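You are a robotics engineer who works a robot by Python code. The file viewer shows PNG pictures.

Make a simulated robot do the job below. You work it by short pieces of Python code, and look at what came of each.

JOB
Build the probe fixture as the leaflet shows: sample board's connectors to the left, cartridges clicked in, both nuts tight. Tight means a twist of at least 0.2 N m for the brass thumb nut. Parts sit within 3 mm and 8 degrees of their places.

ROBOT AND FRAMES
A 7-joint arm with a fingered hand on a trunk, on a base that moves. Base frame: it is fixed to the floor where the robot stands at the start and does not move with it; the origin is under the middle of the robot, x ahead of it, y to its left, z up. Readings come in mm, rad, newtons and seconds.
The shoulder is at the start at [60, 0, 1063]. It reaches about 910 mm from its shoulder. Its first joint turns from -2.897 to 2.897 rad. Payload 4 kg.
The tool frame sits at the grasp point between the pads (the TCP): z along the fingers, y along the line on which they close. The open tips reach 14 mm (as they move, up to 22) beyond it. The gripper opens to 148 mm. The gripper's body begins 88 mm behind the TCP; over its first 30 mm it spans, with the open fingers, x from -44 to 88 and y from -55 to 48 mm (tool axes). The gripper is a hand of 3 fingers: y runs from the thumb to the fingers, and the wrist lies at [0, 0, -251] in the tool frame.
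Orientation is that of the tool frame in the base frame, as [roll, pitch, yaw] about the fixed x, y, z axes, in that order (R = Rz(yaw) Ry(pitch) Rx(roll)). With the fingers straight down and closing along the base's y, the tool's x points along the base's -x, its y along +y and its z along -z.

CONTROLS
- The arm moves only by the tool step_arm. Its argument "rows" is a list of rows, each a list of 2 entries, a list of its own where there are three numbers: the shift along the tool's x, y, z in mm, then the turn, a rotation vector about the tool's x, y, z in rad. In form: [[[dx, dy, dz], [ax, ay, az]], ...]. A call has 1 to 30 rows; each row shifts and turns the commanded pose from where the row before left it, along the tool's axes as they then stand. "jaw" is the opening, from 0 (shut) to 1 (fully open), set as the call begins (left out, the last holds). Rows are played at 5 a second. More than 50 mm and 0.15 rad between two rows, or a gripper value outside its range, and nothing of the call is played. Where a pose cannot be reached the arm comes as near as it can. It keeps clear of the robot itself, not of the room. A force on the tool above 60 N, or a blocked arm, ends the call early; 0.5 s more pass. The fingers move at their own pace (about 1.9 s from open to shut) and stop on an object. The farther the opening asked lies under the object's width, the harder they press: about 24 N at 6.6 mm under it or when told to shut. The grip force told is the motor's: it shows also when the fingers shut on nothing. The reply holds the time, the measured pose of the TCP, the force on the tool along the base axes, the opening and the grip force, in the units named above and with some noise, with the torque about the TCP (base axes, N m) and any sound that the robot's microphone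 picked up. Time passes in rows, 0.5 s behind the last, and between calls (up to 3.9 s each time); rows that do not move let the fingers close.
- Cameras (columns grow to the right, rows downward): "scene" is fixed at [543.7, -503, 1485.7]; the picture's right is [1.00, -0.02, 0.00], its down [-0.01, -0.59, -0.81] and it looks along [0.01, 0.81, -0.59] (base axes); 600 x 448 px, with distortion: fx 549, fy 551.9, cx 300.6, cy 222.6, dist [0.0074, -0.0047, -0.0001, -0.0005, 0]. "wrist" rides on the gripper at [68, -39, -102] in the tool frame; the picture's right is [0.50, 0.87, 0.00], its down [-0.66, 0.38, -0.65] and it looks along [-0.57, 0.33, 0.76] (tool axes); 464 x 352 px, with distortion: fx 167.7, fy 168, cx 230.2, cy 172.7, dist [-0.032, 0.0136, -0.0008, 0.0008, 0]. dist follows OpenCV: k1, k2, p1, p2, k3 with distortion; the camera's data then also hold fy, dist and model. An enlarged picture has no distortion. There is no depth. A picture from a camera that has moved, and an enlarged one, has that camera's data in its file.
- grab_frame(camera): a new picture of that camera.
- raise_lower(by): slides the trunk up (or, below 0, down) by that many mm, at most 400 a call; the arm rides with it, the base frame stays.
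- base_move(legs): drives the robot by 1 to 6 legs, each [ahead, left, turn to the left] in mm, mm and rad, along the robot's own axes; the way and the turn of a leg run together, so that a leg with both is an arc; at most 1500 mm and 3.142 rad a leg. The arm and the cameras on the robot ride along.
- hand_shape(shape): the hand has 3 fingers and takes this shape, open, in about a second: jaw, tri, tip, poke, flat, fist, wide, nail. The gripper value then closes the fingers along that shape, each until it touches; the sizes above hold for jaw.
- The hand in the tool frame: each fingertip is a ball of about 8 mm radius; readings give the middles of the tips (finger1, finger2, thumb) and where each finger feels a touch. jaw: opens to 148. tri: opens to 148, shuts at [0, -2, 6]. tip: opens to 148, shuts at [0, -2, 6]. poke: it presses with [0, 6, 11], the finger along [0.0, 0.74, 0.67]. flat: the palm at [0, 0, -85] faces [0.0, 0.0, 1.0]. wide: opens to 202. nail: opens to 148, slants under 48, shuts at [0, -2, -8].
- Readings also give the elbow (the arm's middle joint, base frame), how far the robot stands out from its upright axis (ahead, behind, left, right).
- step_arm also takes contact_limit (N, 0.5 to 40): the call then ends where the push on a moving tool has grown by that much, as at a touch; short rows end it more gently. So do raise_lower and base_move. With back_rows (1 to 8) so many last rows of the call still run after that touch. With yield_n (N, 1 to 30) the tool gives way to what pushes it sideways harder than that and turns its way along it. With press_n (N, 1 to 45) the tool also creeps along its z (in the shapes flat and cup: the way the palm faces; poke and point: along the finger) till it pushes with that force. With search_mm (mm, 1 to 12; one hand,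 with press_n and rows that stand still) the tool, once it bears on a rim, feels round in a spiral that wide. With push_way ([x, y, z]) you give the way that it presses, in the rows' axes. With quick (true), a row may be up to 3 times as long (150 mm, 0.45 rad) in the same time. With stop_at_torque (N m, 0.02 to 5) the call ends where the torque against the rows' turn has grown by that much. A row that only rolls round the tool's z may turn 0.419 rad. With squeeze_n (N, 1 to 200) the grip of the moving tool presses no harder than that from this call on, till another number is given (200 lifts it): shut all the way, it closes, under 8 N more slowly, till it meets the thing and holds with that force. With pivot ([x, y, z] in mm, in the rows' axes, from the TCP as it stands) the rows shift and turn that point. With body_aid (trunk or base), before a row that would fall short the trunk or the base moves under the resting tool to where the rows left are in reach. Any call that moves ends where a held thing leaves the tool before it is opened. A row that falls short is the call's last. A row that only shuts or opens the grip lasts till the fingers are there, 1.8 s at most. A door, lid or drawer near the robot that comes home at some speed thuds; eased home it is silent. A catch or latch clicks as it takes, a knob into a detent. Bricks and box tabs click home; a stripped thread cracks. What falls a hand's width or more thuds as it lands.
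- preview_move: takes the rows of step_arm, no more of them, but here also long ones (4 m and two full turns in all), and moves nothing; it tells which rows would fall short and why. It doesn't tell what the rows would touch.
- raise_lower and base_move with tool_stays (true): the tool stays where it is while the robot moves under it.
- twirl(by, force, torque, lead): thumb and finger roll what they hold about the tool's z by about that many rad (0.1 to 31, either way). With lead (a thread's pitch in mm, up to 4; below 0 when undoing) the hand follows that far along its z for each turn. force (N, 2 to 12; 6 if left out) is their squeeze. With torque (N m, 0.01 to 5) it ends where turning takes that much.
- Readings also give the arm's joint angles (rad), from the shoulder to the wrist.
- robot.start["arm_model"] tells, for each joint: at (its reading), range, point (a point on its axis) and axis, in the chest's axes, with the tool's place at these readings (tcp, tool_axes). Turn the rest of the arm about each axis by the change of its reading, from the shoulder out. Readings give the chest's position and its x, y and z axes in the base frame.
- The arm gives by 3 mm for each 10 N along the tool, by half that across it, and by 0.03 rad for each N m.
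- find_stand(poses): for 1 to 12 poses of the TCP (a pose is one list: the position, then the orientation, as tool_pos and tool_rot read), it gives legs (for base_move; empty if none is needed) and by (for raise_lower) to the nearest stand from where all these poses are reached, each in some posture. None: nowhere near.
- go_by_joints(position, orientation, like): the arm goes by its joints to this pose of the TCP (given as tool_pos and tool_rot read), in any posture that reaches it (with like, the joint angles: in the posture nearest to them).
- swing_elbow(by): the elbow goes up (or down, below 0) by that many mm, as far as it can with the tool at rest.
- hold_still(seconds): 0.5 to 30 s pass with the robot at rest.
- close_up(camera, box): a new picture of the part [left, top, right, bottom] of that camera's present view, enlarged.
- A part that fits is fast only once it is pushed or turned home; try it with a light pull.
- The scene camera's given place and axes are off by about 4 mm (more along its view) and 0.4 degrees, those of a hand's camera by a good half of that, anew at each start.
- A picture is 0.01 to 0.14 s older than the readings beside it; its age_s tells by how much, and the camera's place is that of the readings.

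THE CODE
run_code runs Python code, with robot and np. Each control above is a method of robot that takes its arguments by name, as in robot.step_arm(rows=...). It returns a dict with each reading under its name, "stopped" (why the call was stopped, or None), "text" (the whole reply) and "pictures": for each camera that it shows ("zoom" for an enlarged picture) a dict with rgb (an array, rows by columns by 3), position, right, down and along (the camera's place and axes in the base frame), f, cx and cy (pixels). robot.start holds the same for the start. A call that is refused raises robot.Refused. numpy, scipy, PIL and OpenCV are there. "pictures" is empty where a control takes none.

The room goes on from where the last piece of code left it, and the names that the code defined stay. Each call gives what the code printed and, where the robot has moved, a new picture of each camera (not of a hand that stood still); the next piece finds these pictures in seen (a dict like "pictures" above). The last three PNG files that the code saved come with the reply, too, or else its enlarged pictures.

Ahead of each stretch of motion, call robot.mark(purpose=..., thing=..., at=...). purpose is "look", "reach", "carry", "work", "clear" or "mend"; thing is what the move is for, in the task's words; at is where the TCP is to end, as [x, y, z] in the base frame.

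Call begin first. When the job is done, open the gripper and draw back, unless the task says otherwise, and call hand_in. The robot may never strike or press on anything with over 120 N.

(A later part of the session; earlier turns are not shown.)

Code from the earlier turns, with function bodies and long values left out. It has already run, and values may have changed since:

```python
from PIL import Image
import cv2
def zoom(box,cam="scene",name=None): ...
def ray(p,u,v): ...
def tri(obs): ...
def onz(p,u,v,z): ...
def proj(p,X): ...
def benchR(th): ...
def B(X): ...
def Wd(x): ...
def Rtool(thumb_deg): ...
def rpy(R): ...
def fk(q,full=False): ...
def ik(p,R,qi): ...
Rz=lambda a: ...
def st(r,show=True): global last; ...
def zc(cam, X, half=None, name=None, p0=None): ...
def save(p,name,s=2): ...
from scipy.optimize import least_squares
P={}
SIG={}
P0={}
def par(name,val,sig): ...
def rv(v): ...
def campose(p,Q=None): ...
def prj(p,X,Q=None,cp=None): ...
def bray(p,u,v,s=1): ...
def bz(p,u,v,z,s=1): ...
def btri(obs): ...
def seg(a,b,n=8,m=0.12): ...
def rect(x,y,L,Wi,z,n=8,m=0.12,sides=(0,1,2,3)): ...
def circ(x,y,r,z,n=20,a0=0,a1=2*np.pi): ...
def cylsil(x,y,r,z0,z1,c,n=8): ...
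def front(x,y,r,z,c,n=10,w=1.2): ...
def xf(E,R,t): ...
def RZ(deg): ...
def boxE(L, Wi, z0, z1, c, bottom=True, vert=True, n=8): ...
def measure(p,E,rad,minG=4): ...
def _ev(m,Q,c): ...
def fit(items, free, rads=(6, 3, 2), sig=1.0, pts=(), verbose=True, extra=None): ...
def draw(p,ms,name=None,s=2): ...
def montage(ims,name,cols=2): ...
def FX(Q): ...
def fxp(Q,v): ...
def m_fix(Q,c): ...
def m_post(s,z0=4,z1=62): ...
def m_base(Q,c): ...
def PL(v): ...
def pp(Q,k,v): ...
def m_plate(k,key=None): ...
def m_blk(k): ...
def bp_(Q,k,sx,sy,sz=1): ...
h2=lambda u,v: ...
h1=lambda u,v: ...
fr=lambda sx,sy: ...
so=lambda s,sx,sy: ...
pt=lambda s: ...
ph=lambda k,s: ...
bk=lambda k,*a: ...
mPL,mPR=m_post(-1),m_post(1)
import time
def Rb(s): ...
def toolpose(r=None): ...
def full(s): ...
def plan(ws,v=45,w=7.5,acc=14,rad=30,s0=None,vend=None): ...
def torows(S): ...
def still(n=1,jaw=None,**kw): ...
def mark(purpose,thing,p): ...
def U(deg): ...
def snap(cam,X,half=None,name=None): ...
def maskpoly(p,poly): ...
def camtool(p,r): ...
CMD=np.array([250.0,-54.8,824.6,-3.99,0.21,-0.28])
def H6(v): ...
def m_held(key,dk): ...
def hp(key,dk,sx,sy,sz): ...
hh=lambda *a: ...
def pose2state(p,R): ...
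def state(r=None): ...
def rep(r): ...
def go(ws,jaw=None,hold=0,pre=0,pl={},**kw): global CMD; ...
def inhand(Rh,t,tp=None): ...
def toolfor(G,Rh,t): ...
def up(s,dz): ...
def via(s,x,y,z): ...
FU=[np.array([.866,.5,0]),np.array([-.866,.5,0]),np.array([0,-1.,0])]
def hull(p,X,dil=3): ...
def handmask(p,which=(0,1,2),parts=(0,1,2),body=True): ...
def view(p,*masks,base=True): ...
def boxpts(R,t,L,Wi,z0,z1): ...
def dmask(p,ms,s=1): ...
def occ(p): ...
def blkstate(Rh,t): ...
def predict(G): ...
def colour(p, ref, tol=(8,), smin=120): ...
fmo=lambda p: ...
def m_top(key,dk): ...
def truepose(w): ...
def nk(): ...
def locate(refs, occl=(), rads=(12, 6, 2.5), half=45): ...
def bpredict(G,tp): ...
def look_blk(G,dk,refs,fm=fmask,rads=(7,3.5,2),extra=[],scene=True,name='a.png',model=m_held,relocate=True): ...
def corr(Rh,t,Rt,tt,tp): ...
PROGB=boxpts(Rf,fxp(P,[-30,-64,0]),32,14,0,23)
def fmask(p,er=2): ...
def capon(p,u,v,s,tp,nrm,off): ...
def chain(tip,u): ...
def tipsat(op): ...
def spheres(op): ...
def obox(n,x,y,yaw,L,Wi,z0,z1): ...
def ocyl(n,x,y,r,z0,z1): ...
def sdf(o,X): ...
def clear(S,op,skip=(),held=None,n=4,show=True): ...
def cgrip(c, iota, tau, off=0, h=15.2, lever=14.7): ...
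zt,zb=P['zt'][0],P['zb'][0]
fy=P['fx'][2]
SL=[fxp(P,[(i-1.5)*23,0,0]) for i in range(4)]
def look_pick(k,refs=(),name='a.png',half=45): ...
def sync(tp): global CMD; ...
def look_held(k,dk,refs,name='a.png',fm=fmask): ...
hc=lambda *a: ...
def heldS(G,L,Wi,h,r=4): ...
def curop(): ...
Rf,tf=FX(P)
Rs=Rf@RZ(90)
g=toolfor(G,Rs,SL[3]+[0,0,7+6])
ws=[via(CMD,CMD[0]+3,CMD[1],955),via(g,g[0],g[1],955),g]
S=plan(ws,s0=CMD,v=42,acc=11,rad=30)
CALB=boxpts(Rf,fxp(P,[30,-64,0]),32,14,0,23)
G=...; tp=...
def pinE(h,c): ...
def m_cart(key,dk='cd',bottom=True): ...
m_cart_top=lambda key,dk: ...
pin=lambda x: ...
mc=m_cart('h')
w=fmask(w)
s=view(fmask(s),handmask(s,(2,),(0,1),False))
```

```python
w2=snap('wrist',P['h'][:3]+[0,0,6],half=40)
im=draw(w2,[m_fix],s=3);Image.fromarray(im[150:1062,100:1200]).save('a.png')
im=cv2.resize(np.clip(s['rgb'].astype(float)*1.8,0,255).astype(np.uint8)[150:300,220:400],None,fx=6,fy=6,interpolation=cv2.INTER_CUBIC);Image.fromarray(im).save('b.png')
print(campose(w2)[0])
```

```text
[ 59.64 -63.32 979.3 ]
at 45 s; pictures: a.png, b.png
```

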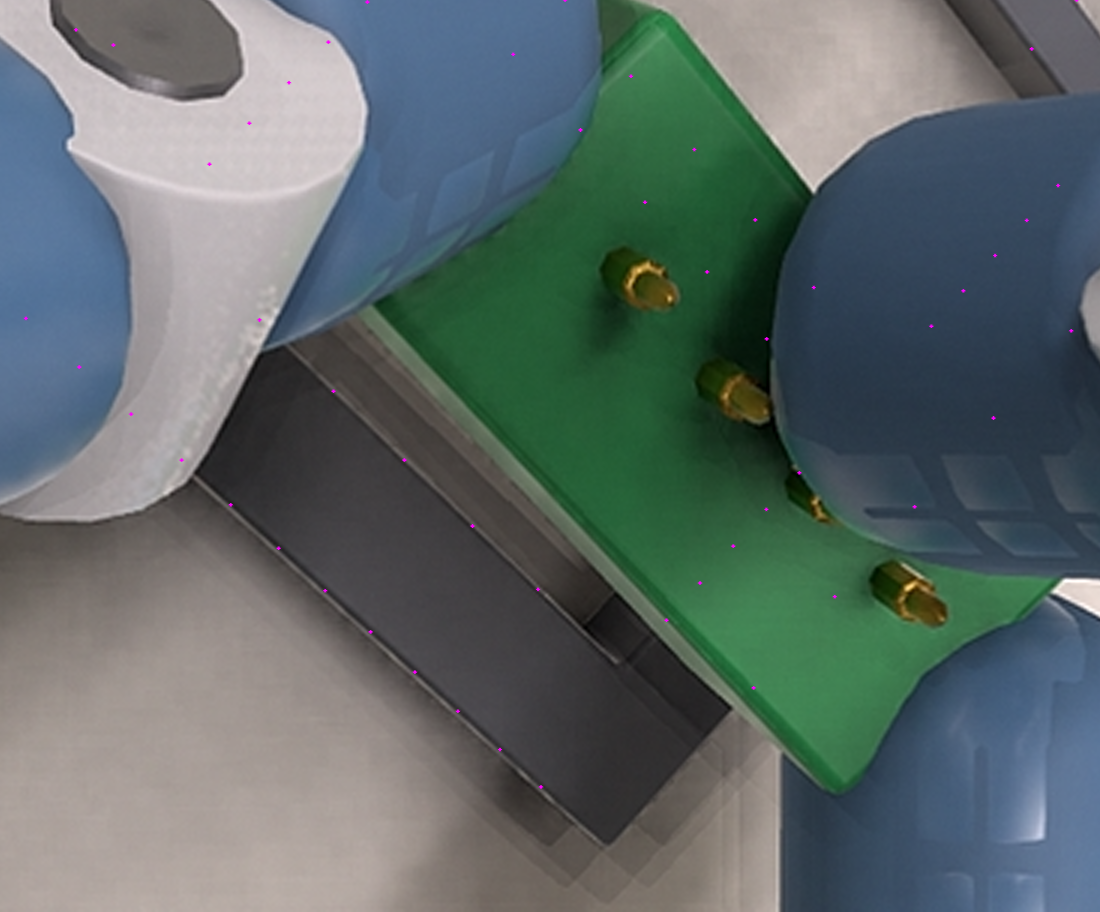

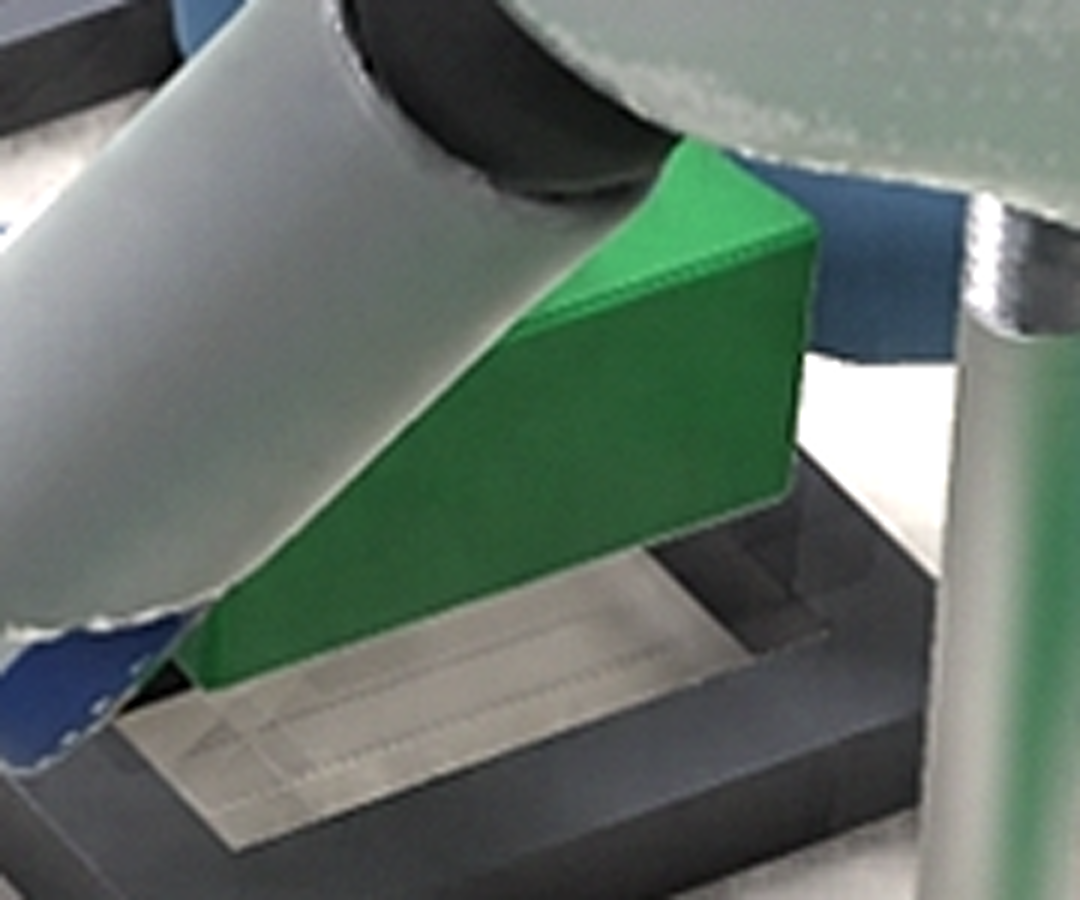

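```python
c6=lambda u,v:np.array([220+(u+.5)/6-.5,150+(v+.5)/6-.5]);c3=lambda u,v:np.array([(u+100.5)/3-.5,(v+150.5)/3-.5])
def hcr(sx,sy,sz,e=0.3):
    def f(Q):
        L,Wi,h=Q['cd'];R,t=H6(Q['h']);return R@np.array([sx*(L/2-e),sy*(Wi/2-e),sz*h+(e if sz==0 else -e)*0.5])+t
    return f
par('h',[35.5,1,846,90.5,0,2],[3,3,3,6,6,6])
PT_=[(w2,hcr(-1,1,1),c3(663,12)),(w2,hcr(1,-1,1),c3(838,795)),(w2,hcr(1,1,1),c3(1058,582)),(w2,pin(-11),c3(622,270)),(w2,pin(-3.67),c3(717,383)),(w2,pin(11),c3(891,580)),(s,hcr(-1,-1,0),c6(208,690)),(s,hcr(1,-1,0),c6(792,497)),(s,hcr(1,-1,1),c6(818,232))]
fit([],['h'],pts=PT_,rads=(4,))
for p,f,uv in PT_: print(prj(p,f(P))[0]-uv)
s['mask']=None;maskpoly(s,[(0,0),(600,0),(600,200),(335,172),(250,255),(0,262)]);w2=fmask(w2)
fit([(w2,mc),(s,mc)],['h'],rads=(2.5,2),pts=PT_)
im=draw(w2,[mc],s=3);Image.fromarray(im[150:1062,100:1200]).save('a.png');Image.fromarray(draw(s,[mc],s=6)[900:1800,1320:2400]).save('b.png')
```

```text
n 18 median px 0.85
  h [ 37.21  -0.34 846.54  89.36  -2.9   -0.69] +- [0.52 0.39 0.36 0.36 0.84 1.55]
[0.61 1.88]
[ 1.32 -0.11]
[  4.37 -14.56]
[-0.73 -0.91]
[-0.52 -1.17]
[-0.76  0.95]
[ 0.79 -0.99]
[-0.49  2.82]
[ 0.51 -0.11]
n 97 median px 0.61
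  h [ 36.72  -0.71 847.19  89.64  -3.31   1.24] +- [0.09 0.14 0.15 0.17 0.31 0.28]
at 45 s; pictures: a.png, b.png
```

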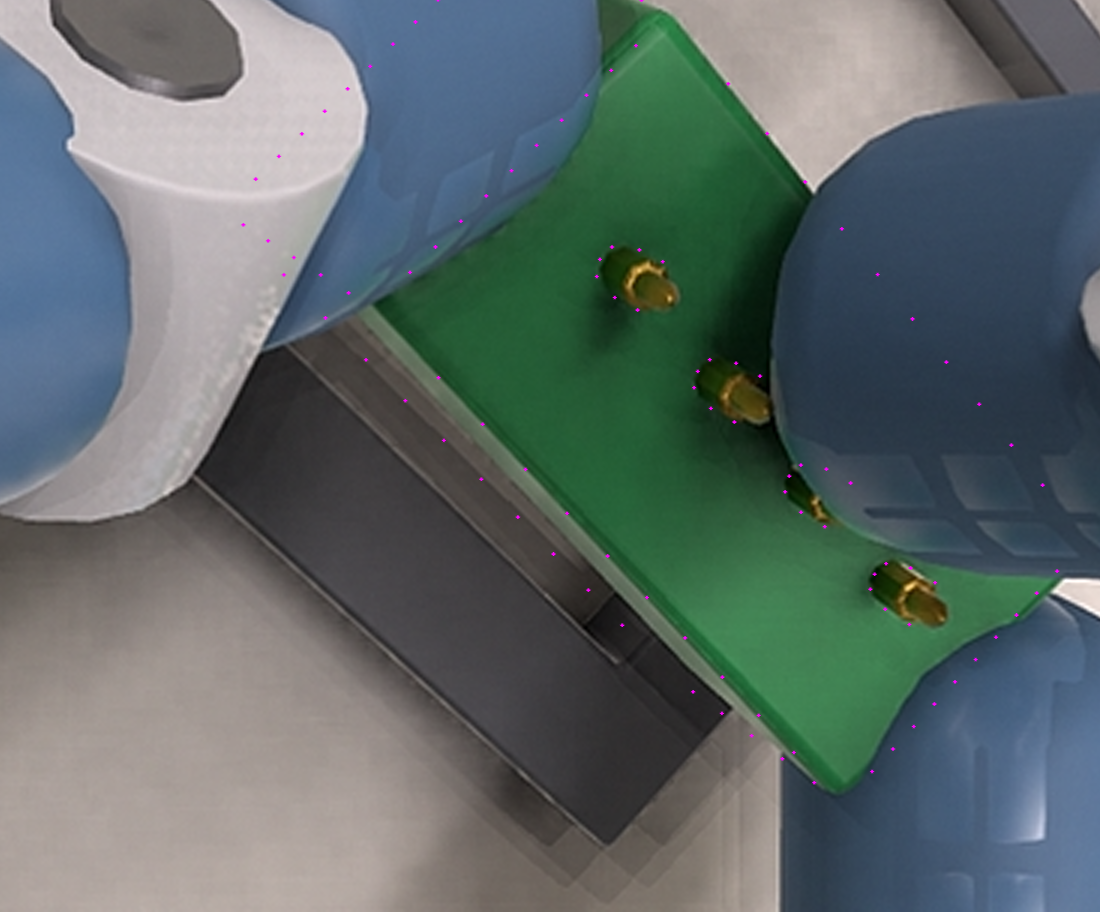

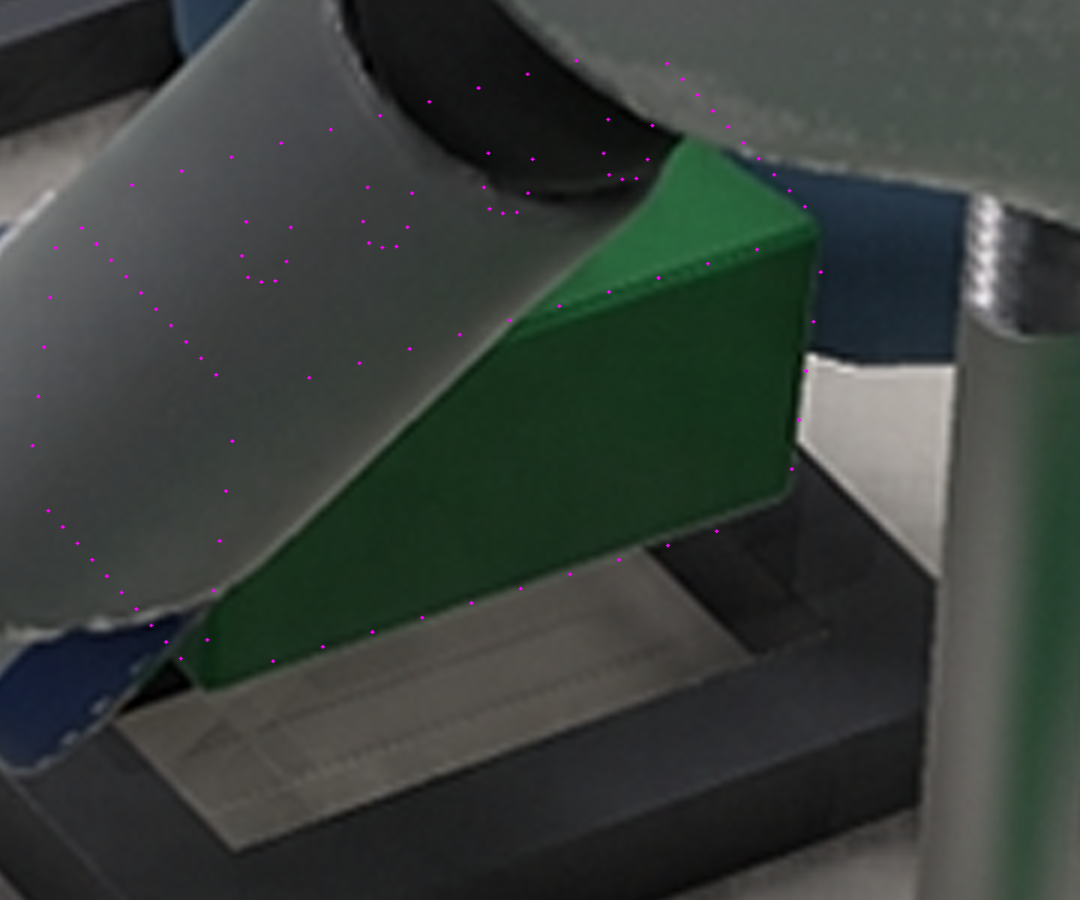

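```python
lib7=r'''
from scipy.optimize import differential_evolution
def grads(p,sg):
    k='_G%.1f'%sg
    if k not in p:
        im=np.sqrt(p['rgb'].astype(np.float32)+4)*16;im=cv2.GaussianBlur(im,(0,0),sg)
        gx=cv2.Sobel(im,cv2.CV_32F,1,0,ksize=3)/8*sg;gy=cv2.Sobel(im,cv2.CV_32F,0,1,ksize=3)/8*sg
        p[k]=np.stack([(gx*gx).mean(2),(gx*gy).mean(2),(gy*gy).mean(2)],2)
    return p[k]
def score(items,Q,sg,cps):
    tot=0
    for (p,m),cp in zip(items,cps):
        E,M=_ev(m,Q,cp[0]);E=E[M];uv=prj(p,E[:,:3],cp=cp);t=prj(p,E[:,:3]+.1*E[:,3:],cp=cp)-uv;t/=np.linalg.norm(t,axis=1)[:,None]+1e-9
        H,Wp=p['rgb'].shape[:2];u=np.clip(np.round(uv[:,0]).astype(int),0,Wp-1);v=np.clip(np.round(uv[:,1]).astype(int),0,H-1)
        T=grads(p,sg)[v,u];n2=T[:,0]*t[:,1]**2-2*T[:,1]*t[:,0]*t[:,1]+T[:,2]*t[:,0]**2;t2=T[:,0]+T[:,2]-n2
        g=np.maximum(np.sqrt(np.maximum(n2,0))-2*np.sqrt(np.maximum(t2,0)),0);g=g/(g+4)
        ok=(u>0)&(u<Wp-1)&(v>0)&(v<H-1)
        if p.get('mask') is not None: ok&=~p['mask'][v,u]
        tot+=g[ok].sum()
    return tot
def gsearch(items,key,span,sg=1.6,it=45,pop=9,pivot=None,seed=0):
    v0=P[key].copy();span=np.array(span,float);cps=[campose(p) for p,m in items];Q=dict(P)
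    def tov(x):
        v=v0+x*span
        if pivot is not None: v[:3]+=(H6(v0)[0]-H6(v)[0])@np.array(pivot,float)
        return v
    def f(x): Q[key]=tov(x);return -score(items,Q,sg,cps)+0.5*(x*x).sum()
    s=differential_evolution(f,[(-1,1)]*len(v0),popsize=pop,maxiter=it,seed=seed,polish=False,tol=0,x0=np.zeros(len(v0)),mutation=(.4,.8),recombination=.9)
    P[key]=tov(s.x);return -s.fun
'''
open('lib7.py','w').write(lib7);exec(lib7)
for seed in range(2):
    par('h',[36,0,846.5,90,-1,2],[3,3,3,6,6,6]);t0=time.time()
    sc=gsearch([(w2,mc),(s,mc)],'h',[2,2,2,3,5,6],pivot=[0,0,18],seed=seed);print(sc,P['h'],time.time()-t0)
    fit([(w2,mc),(s,mc)],['h'],rads=(2.5,2))
im=draw(w2,[mc],s=3);Image.fromarray(im[150:1062,100:1200]).save('a.png');Image.fromarray(draw(s,[mc],s=6)[900:1800,1320:2400]).save('b.png')
```

```text
49.46043284466769 [ 36.42  -1.33 847.01  90.22  -5.02   1.94] 19.071677923202515
n 83 median px 0.55
  h [ 36.49  -1.03 846.9   90.2   -4.92   1.77] +- [0.08 0.15 0.16 0.18 0.3  0.25]
49.501610595568295 [ 35.95  -0.83 846.25  90.24  -4.64   2.83] 10.922819375991821
n 78 median px 0.58
  h [ 36.24  -0.78 846.72  90.06  -4.52   2.45] +- [0.23 0.15 0.16 0.21 0.3  0.64]
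at 45 s; pictures: a.png, b.png
```

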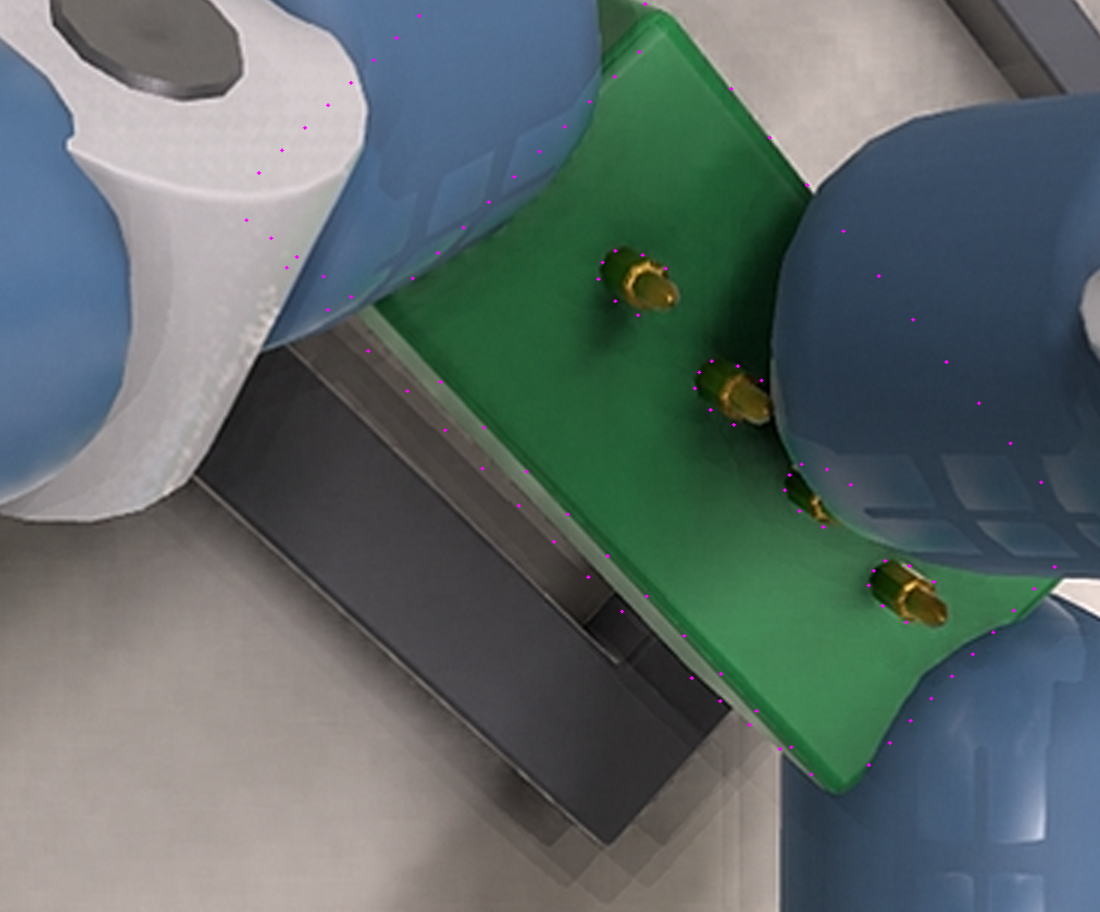

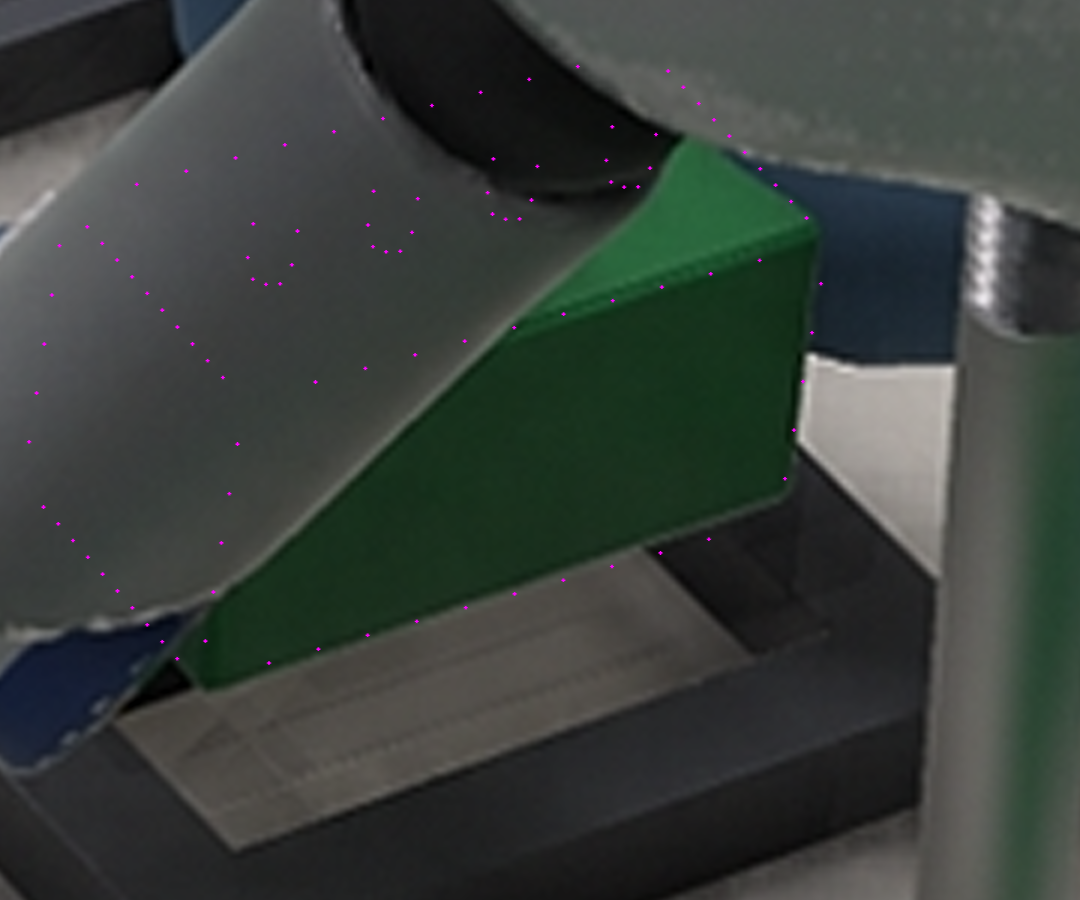

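```python
def onplane(p,uv,ax,val):
    c,d=bray(p,*uv);return c+d*(val-c[ax])/d[ax]
for X in (44,45,46):
    print(X,onplane(s,c6(208,690),0,X),onplane(s,c6(792,497),0,X),onplane(s,c6(818,232),0,X))
print('slot corner FR floor',bz(s,*c6(236,852),zb+6.8),'BR',bz(s,*c6(828,634),zb+6.8),fxp(P,[44,-18.5,0]),fxp(P,[44,18.5,0]))
print('tri top BR',btri([(s,*c6(818,232)),(w2,*c3(838,795))]))
par('h',[35.5,1,845,90.5,0,3],[3,3,3,6,6,6]);fit([],['h'],pts=[q for q in PT_ if q[0] is w2][:2]+[q for q in PT_ if q[0] is w2][3:],rads=(4,))
P['h'][5]=4;P['h'][0]-=0.5
sc=gsearch([(w2,mc)],'h',[2,2,3,3,5,5],pivot=[0,0,18],it=40);print(sc,P['h']);fit([(w2,mc)],['h'],rads=(2.5,2))
im=draw(w2,[mc],s=3);Image.fromarray(im[150:1062,100:1200]).save('a.png');Image.fromarray(draw(s,[mc,m_fix],s=6)[900:2000,1220:2600]).save('b.png')
```

```text
44 [ 44.   -17.22 845.87] [ 44.    18.65 845.08] [ 44.    19.12 862.44]
45 [ 45.   -17.87 846.83] [ 45.    17.95 846.04] [ 45.    18.41 863.37]
46 [ 46.   -18.52 847.79] [ 46.    17.24 847.  ] [ 46.    17.71 864.31]
slot corner FR floor [ 47.4  -17.22 837.5 ] BR [ 46.81  19.59 837.5 ] [ 47.02 -17.14 830.7 ] [ 46.61  19.85 830.7 ]
tri top BR (array([ 45.95,  17.75, 864.26]), array([0.01, 0.01]))
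n 10 median px 0.62
  h [ 37.44  -1.53 847.99  89.95  -4.29  -0.56] +- [0.69 1.13 1.41 0.55 1.38 2.14]
36.56070639165321 [ 36.36  -1.12 846.57  89.8   -5.25   1.86]
n 55 median px 0.5
  h [ 36.43  -0.83 846.53  90.09  -4.89   1.71] +- [0.11 0.33 0.43 0.22 0.42 0.27]
at 45 s; pictures: a.png, b.png
```

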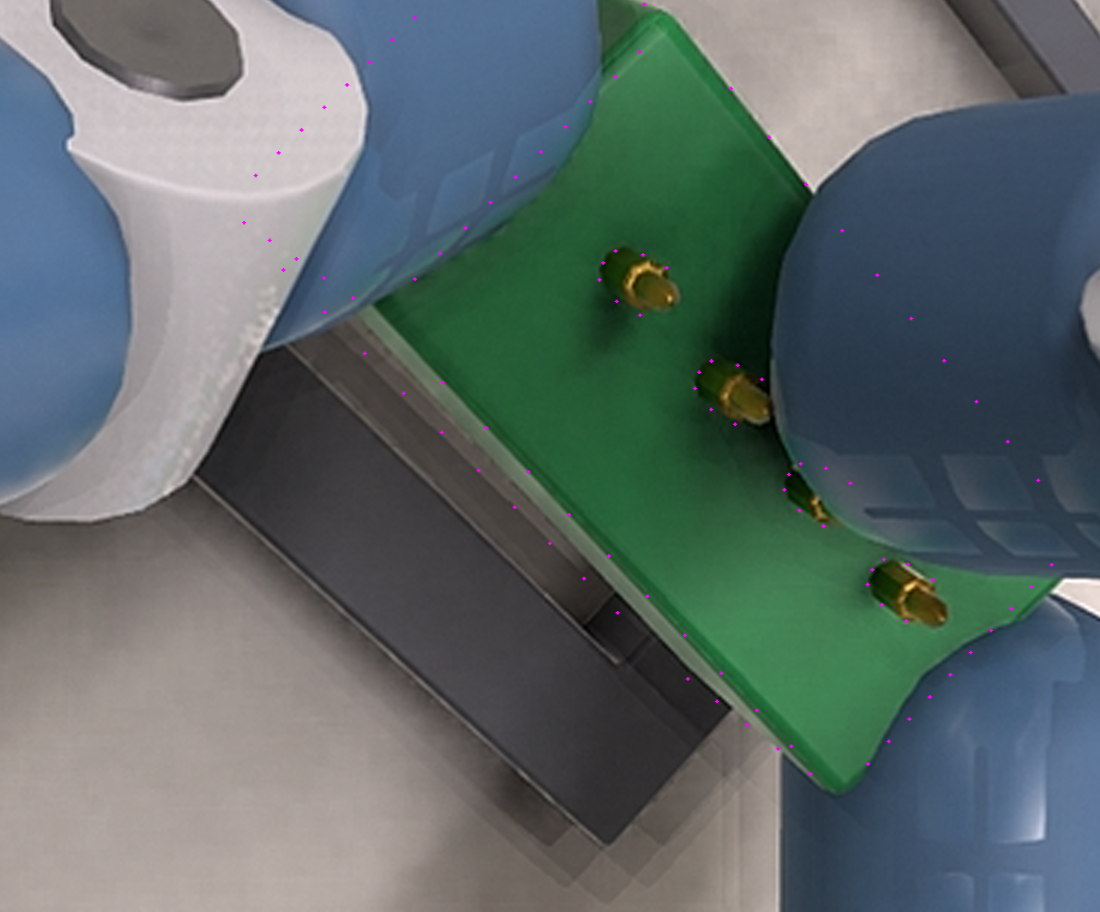

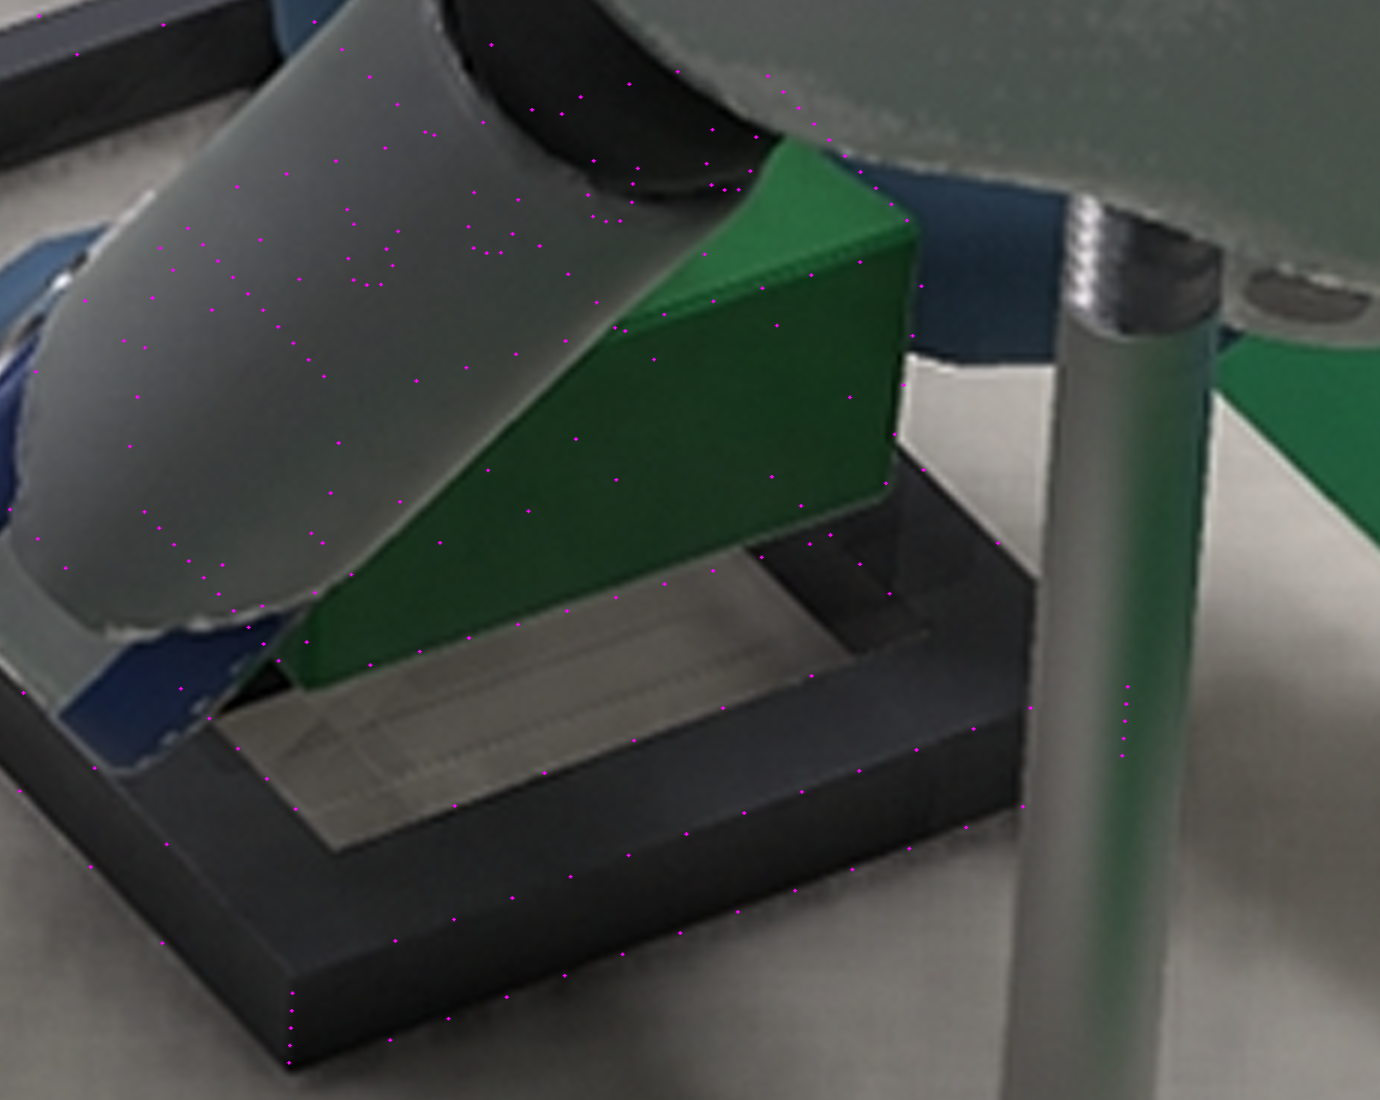

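```python
def mfit(key,pts=(),lines=(),show=True):
    Q=dict(P)
    def f(x):
        Q[key]=x;o=[prj(p,fn(Q))[0]-uv for p,fn,uv in pts]
        for p,fa,fb,uv in lines:
            a,b=prj(p,np.array([fa(Q),fb(Q)]));d=(b-a)/np.linalg.norm(b-a);o.append([d[0]*(uv-a)[1]-d[1]*(uv-a)[0]])
        return np.r_[np.concatenate(o),(x-P0[key])/SIG[key]]
    r=least_squares(f,P[key]);P[key]=r.x
    if show: print(key,r.x,'+-',np.sqrt(np.diag(np.linalg.inv(r.jac.T@r.jac))),'res',r.fun[:-len(r.x)].round(1))
par('h',[35.6,.3,846.6,90,-1.3,4.3],[3,3,3,6,6,6])
LN=[(w2,hcr(-1,-1,0),hcr(1,-1,0),c3(355,315)),(w2,hcr(-1,-1,0),hcr(1,-1,0),c3(600,575)),(w2,hcr(-1,-1,1),hcr(1,-1,1),c3(375,303)),(w2,hcr(-1,-1,1),hcr(1,-1,1),c3(700,665)),(w2,hcr(-1,1,1),hcr(1,1,1),c3(812,197)),(w2,hcr(1,-1,1),hcr(1,1,1),c3(1058,582)),(w2,hcr(-1,-1,1),hcr(-1,1,1),c3(605,62)),(w2,hcr(-1,1,0),hcr(-1,1,1),c3(630,0))]
mfit('h',[q for i,q in enumerate(PT_) if i!=2],LN)
im=draw(w2,[mc],s=3);Image.fromarray(im[150:1062,100:1200]).save('a.png')
```

```text
h [ 35.93   0.26 846.83  88.88  -0.39   3.71] +- [0.11 0.22 0.26 0.22 0.4  0.35] res [ 0.4  1.2  0.3  0.9 -2.8 -2.  -1.7 -1.4 -0.   2.6 -0.4 -1.2 -1.  -0.6  0.3 -0.4  0.  -0.1  0.9  3.8 -1.3  1.2 -2.4 -0.6]
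at 45 s; pictures: a.png
```

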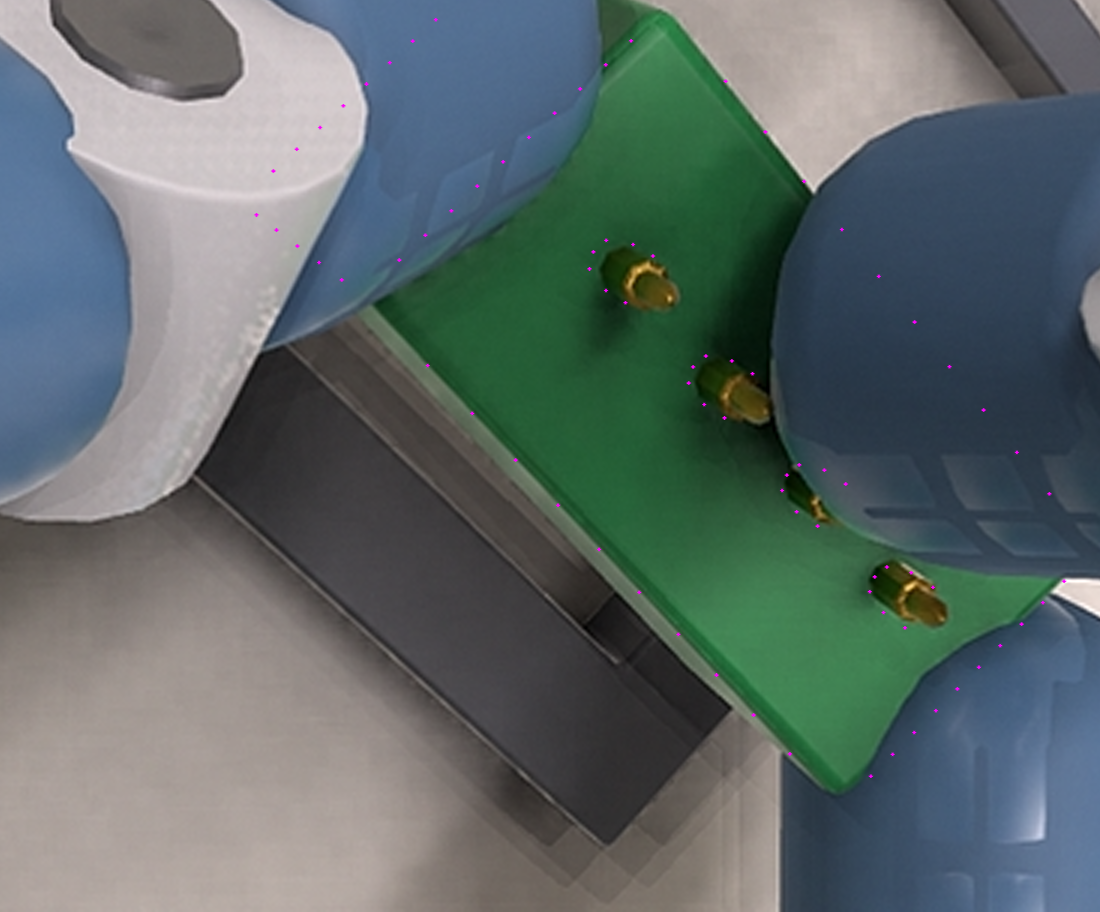

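```python
P['h'][3]=89.3;P['h'][4]=-0.8
G=inhand(*H6(P['h']),tp);sync(tp)
g=toolfor(G,Rs,SL[3]+[0,0,7+2.5]);print(g-CMD)
r=go([g,up(g,-7)],hold=1,pl=dict(v=3.5,w=1.5,acc=3,rad=0.5),contact_limit=3)
ri=locate([([-10,0,835],m_fix),(SL[3]+[5,-10,5],m_fix),([87,1,850],mPR)],[boxpts(Rs,SL[3],39,21,0,32),PROGB,CALB])
w=snap('wrist',SL[3]+[0,0,14],half=40);tp=truepose(w);s=snap('scene',SL[3]+[0,0,12])
P['h']=bpredict(G,tp);print(pose2state(*tp)-g,P['h'])
Image.fromarray(draw(w,[mc],s=2)).save('a.png');Image.fromarray(draw(s,[mc],s=5)[700:1600,1000:2100]).save('b.png')
```

```text
[-0.42  0.47 -6.94  1.65 -0.13 -3.67]
t 46.7 state [ 29.35   3.43 860.6  -61.94   1.21  34.11] err [-1.61 -0.09  0.51 -0.25  0.09 -0.16] F [ 0.   0.  -0.5] stopped: None
   ft_torque: [0.02, 0.02, 0.02] | gripper_width: 28.7 | grip_force: 11.2 | fingertips: [[0.3, -0.9, 2.1], [-22.2, 13.3, 4.8], [0.1, -27.4, 6.6]] | touch: [[-4.8, -2.4, 2.6], [-19.5, 8.8, 5.2], [-2.1, -22.7, 5.6]] | joint angles: [0.168, 0.567, -0.244, 2.065, 0.867, 0.977, -1.546] | joints allow a turn about the tool's z of: [4.887, -3.142]
[ 0.41 -0.63 -7.18 -0.18  0.09 -0.21] [ 37.81   0.59 833.04  90.46  -0.02  -0.21]
at 47 s; pictures: scene, wrist, a.png, b.png
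```

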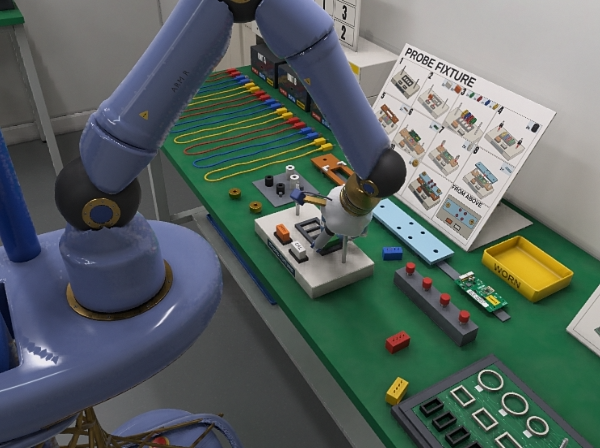

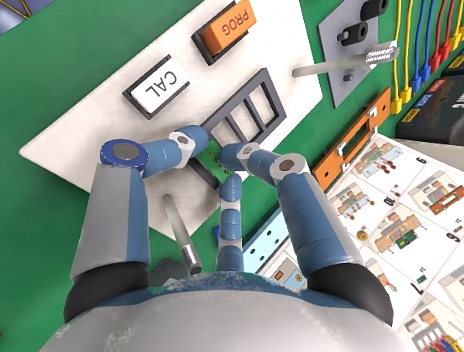

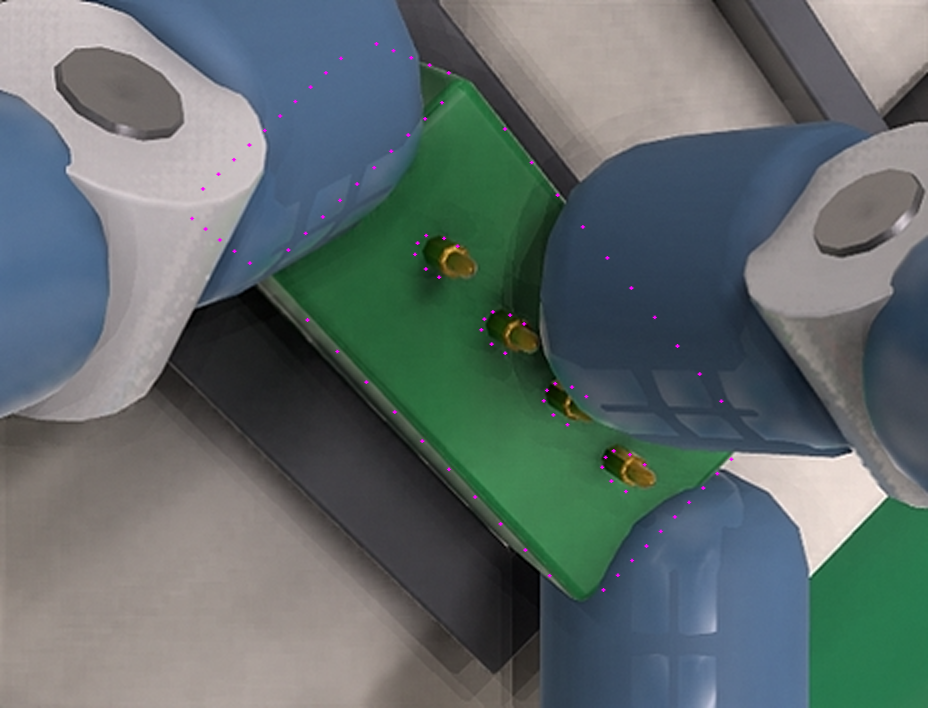

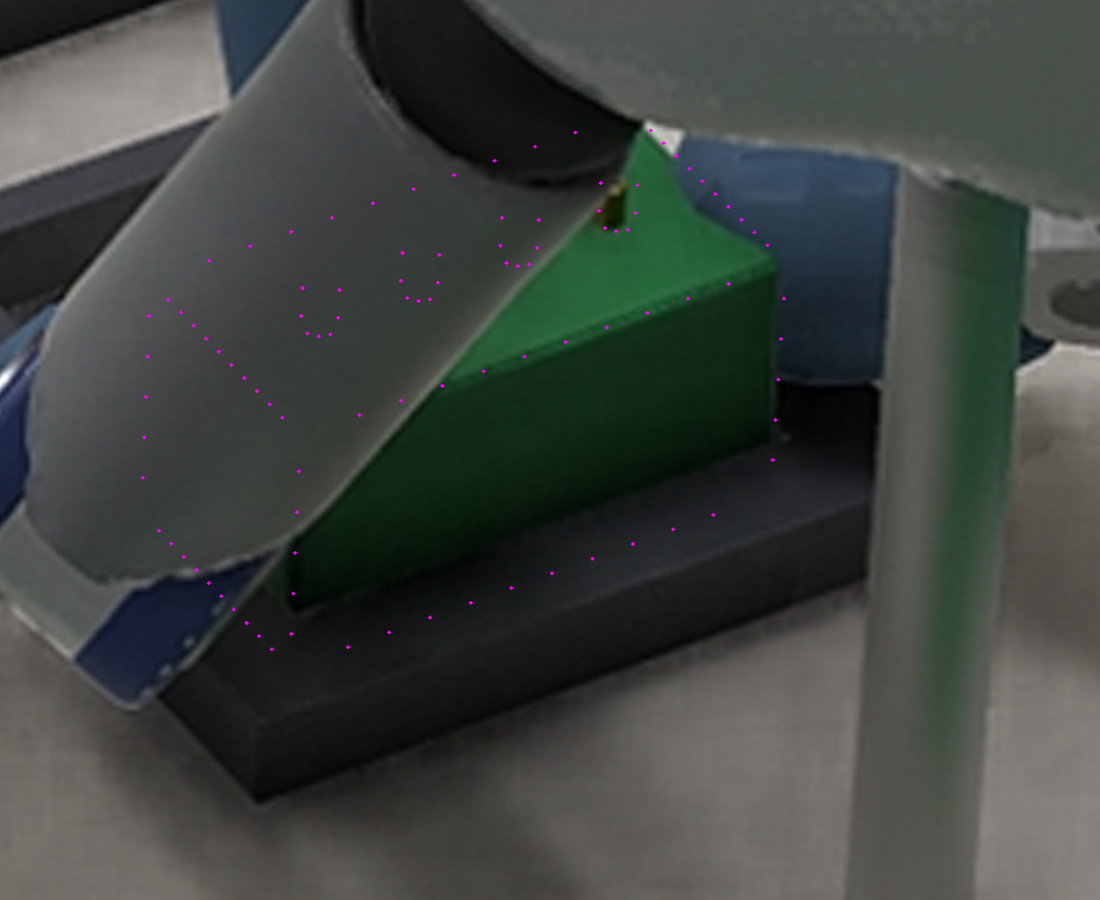

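```python
mark('work','green cartridge',up(CMD,-3))
r=go([CMD+[-0.3,0.3,-7.5,0,0,0]],hold=2,pl=dict(v=2,w=1,acc=2),contact_limit=22,squeeze_n=22)
s=snap('scene',SL[3]+[0,0,12]);P['h']=np.r_[SL[3],fy+90,0,0];Image.fromarray(draw(s,[mc],s=5)[700:1600,1000:2100]).save('b.png')
```

```text
t 48.3 state [ 30.     2.95 859.2  -61.96   0.98  33.9 ] err [-0.66 -0.86  6.61 -0.27 -0.14 -0.37] F [-0.74 -3.02 16.3 ] stopped: None
   mean force: [-2.98, -0.48, 16.92] | ft_torque: [-0.18, 0.16, 0.02] | gripper_width: 29.8 | grip_force: 21.7 | fingertips: [[-1.4, 0.4, 0.8], [-21.7, 13.7, 5.5], [-0.6, -25.0, 5.6]] | touch: [[-4.9, -0.8, 6.2], [-20.6, 11.0, 5.2], [-3.2, -22.9, 6.8]] | joint angles: [0.168, 0.578, -0.243, 2.059, 0.866, 0.977, -1.545] | joints allow a turn about the tool's z of: [4.887, -3.142]
at 48 s; pictures: scene, wrist, b.png
```

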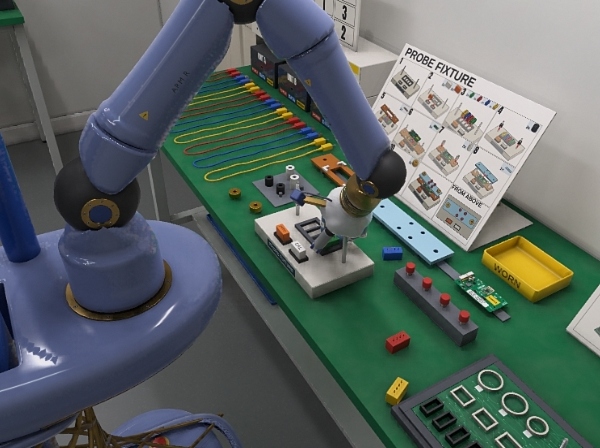

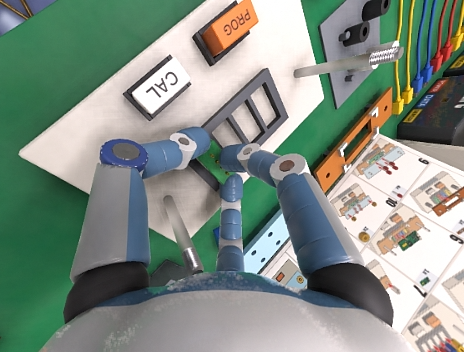

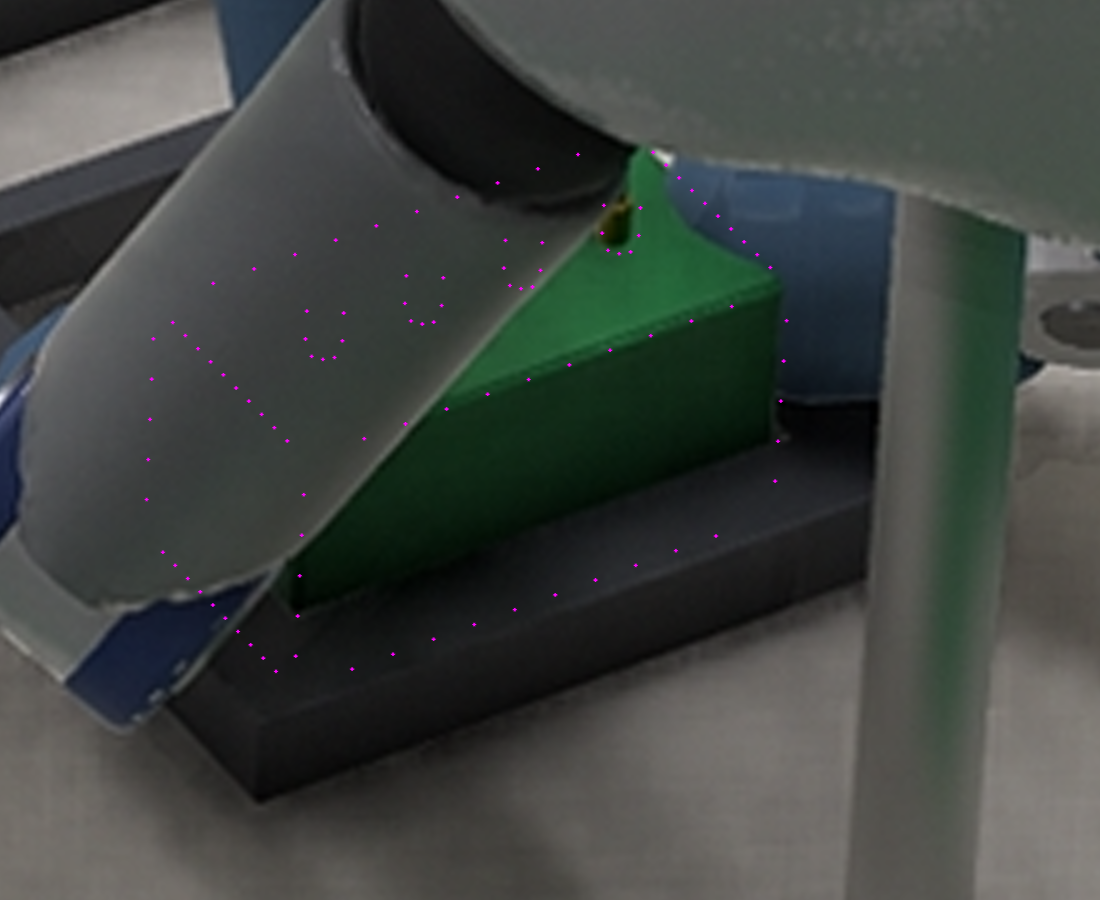

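```python
def zfit(s,i,mask=None):
    par('h',np.r_[SL[i],fy+90,0,0],[.25,.25,3,.7,.5,.5]);mt=m_cart('h','cd',False)
    fit([(s,mt)],['h'],rads=(3,2),verbose=False);print('foot over floor',round(P['h'][2]-zb,2),P['h'])
s['mask']=None;maskpoly(s,[(0,0),(600,0),(600,190),(325,168),(250,255),(0,262)]);zfit(s,3)
r=go([CMD+[0,0,-4.5,0,0,0]],hold=2,pl=dict(v=2,w=1,acc=2),contact_limit=14)
s=snap('scene',SL[3]+[0,0,12]);maskpoly(s,[(0,0),(600,0),(600,190),(325,168),(250,255),(0,262)]);zfit(s,3)
Image.fromarray(draw(s,[mc],s=5)[700:1600,1000:2100]).save('b.png')
```

```text
foot over floor -0.1 [ 37.22   1.11 830.6   90.79   0.16  -0.  ]
t 49.7 state [ 29.62   2.25 857.5  -62.1    1.07  34.17] err [-1.04 -1.56  9.41 -0.41 -0.05 -0.1 ] F [-0.66 -2.03 25.3 ] stopped: None
   mean force: [-2.3, -0.58, 24.68] | ft_torque: [-0.17, 0.18, -0.09] | gripper_width: 31.2 | grip_force: 21.9 | fingertips: [[-0.4, 0.8, 1.0], [-20.8, 15.6, 5.4], [-0.8, -24.4, 3.9]] | touch: [[-5.4, 1.0, 6.4], [-19.1, 12.8, 5.6], [-3.1, -22.0, 6.2]] | joint angles: [0.154, 0.581, -0.264, 2.063, 0.883, 0.983, -1.56] | joints allow a turn about the tool's z of: [4.887, -3.142]
foot over floor -0.04 [ 37.19   1.07 830.66  90.73   0.18  -0.1 ]
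at 50 s; pictures: scene, wrist, b.png
```

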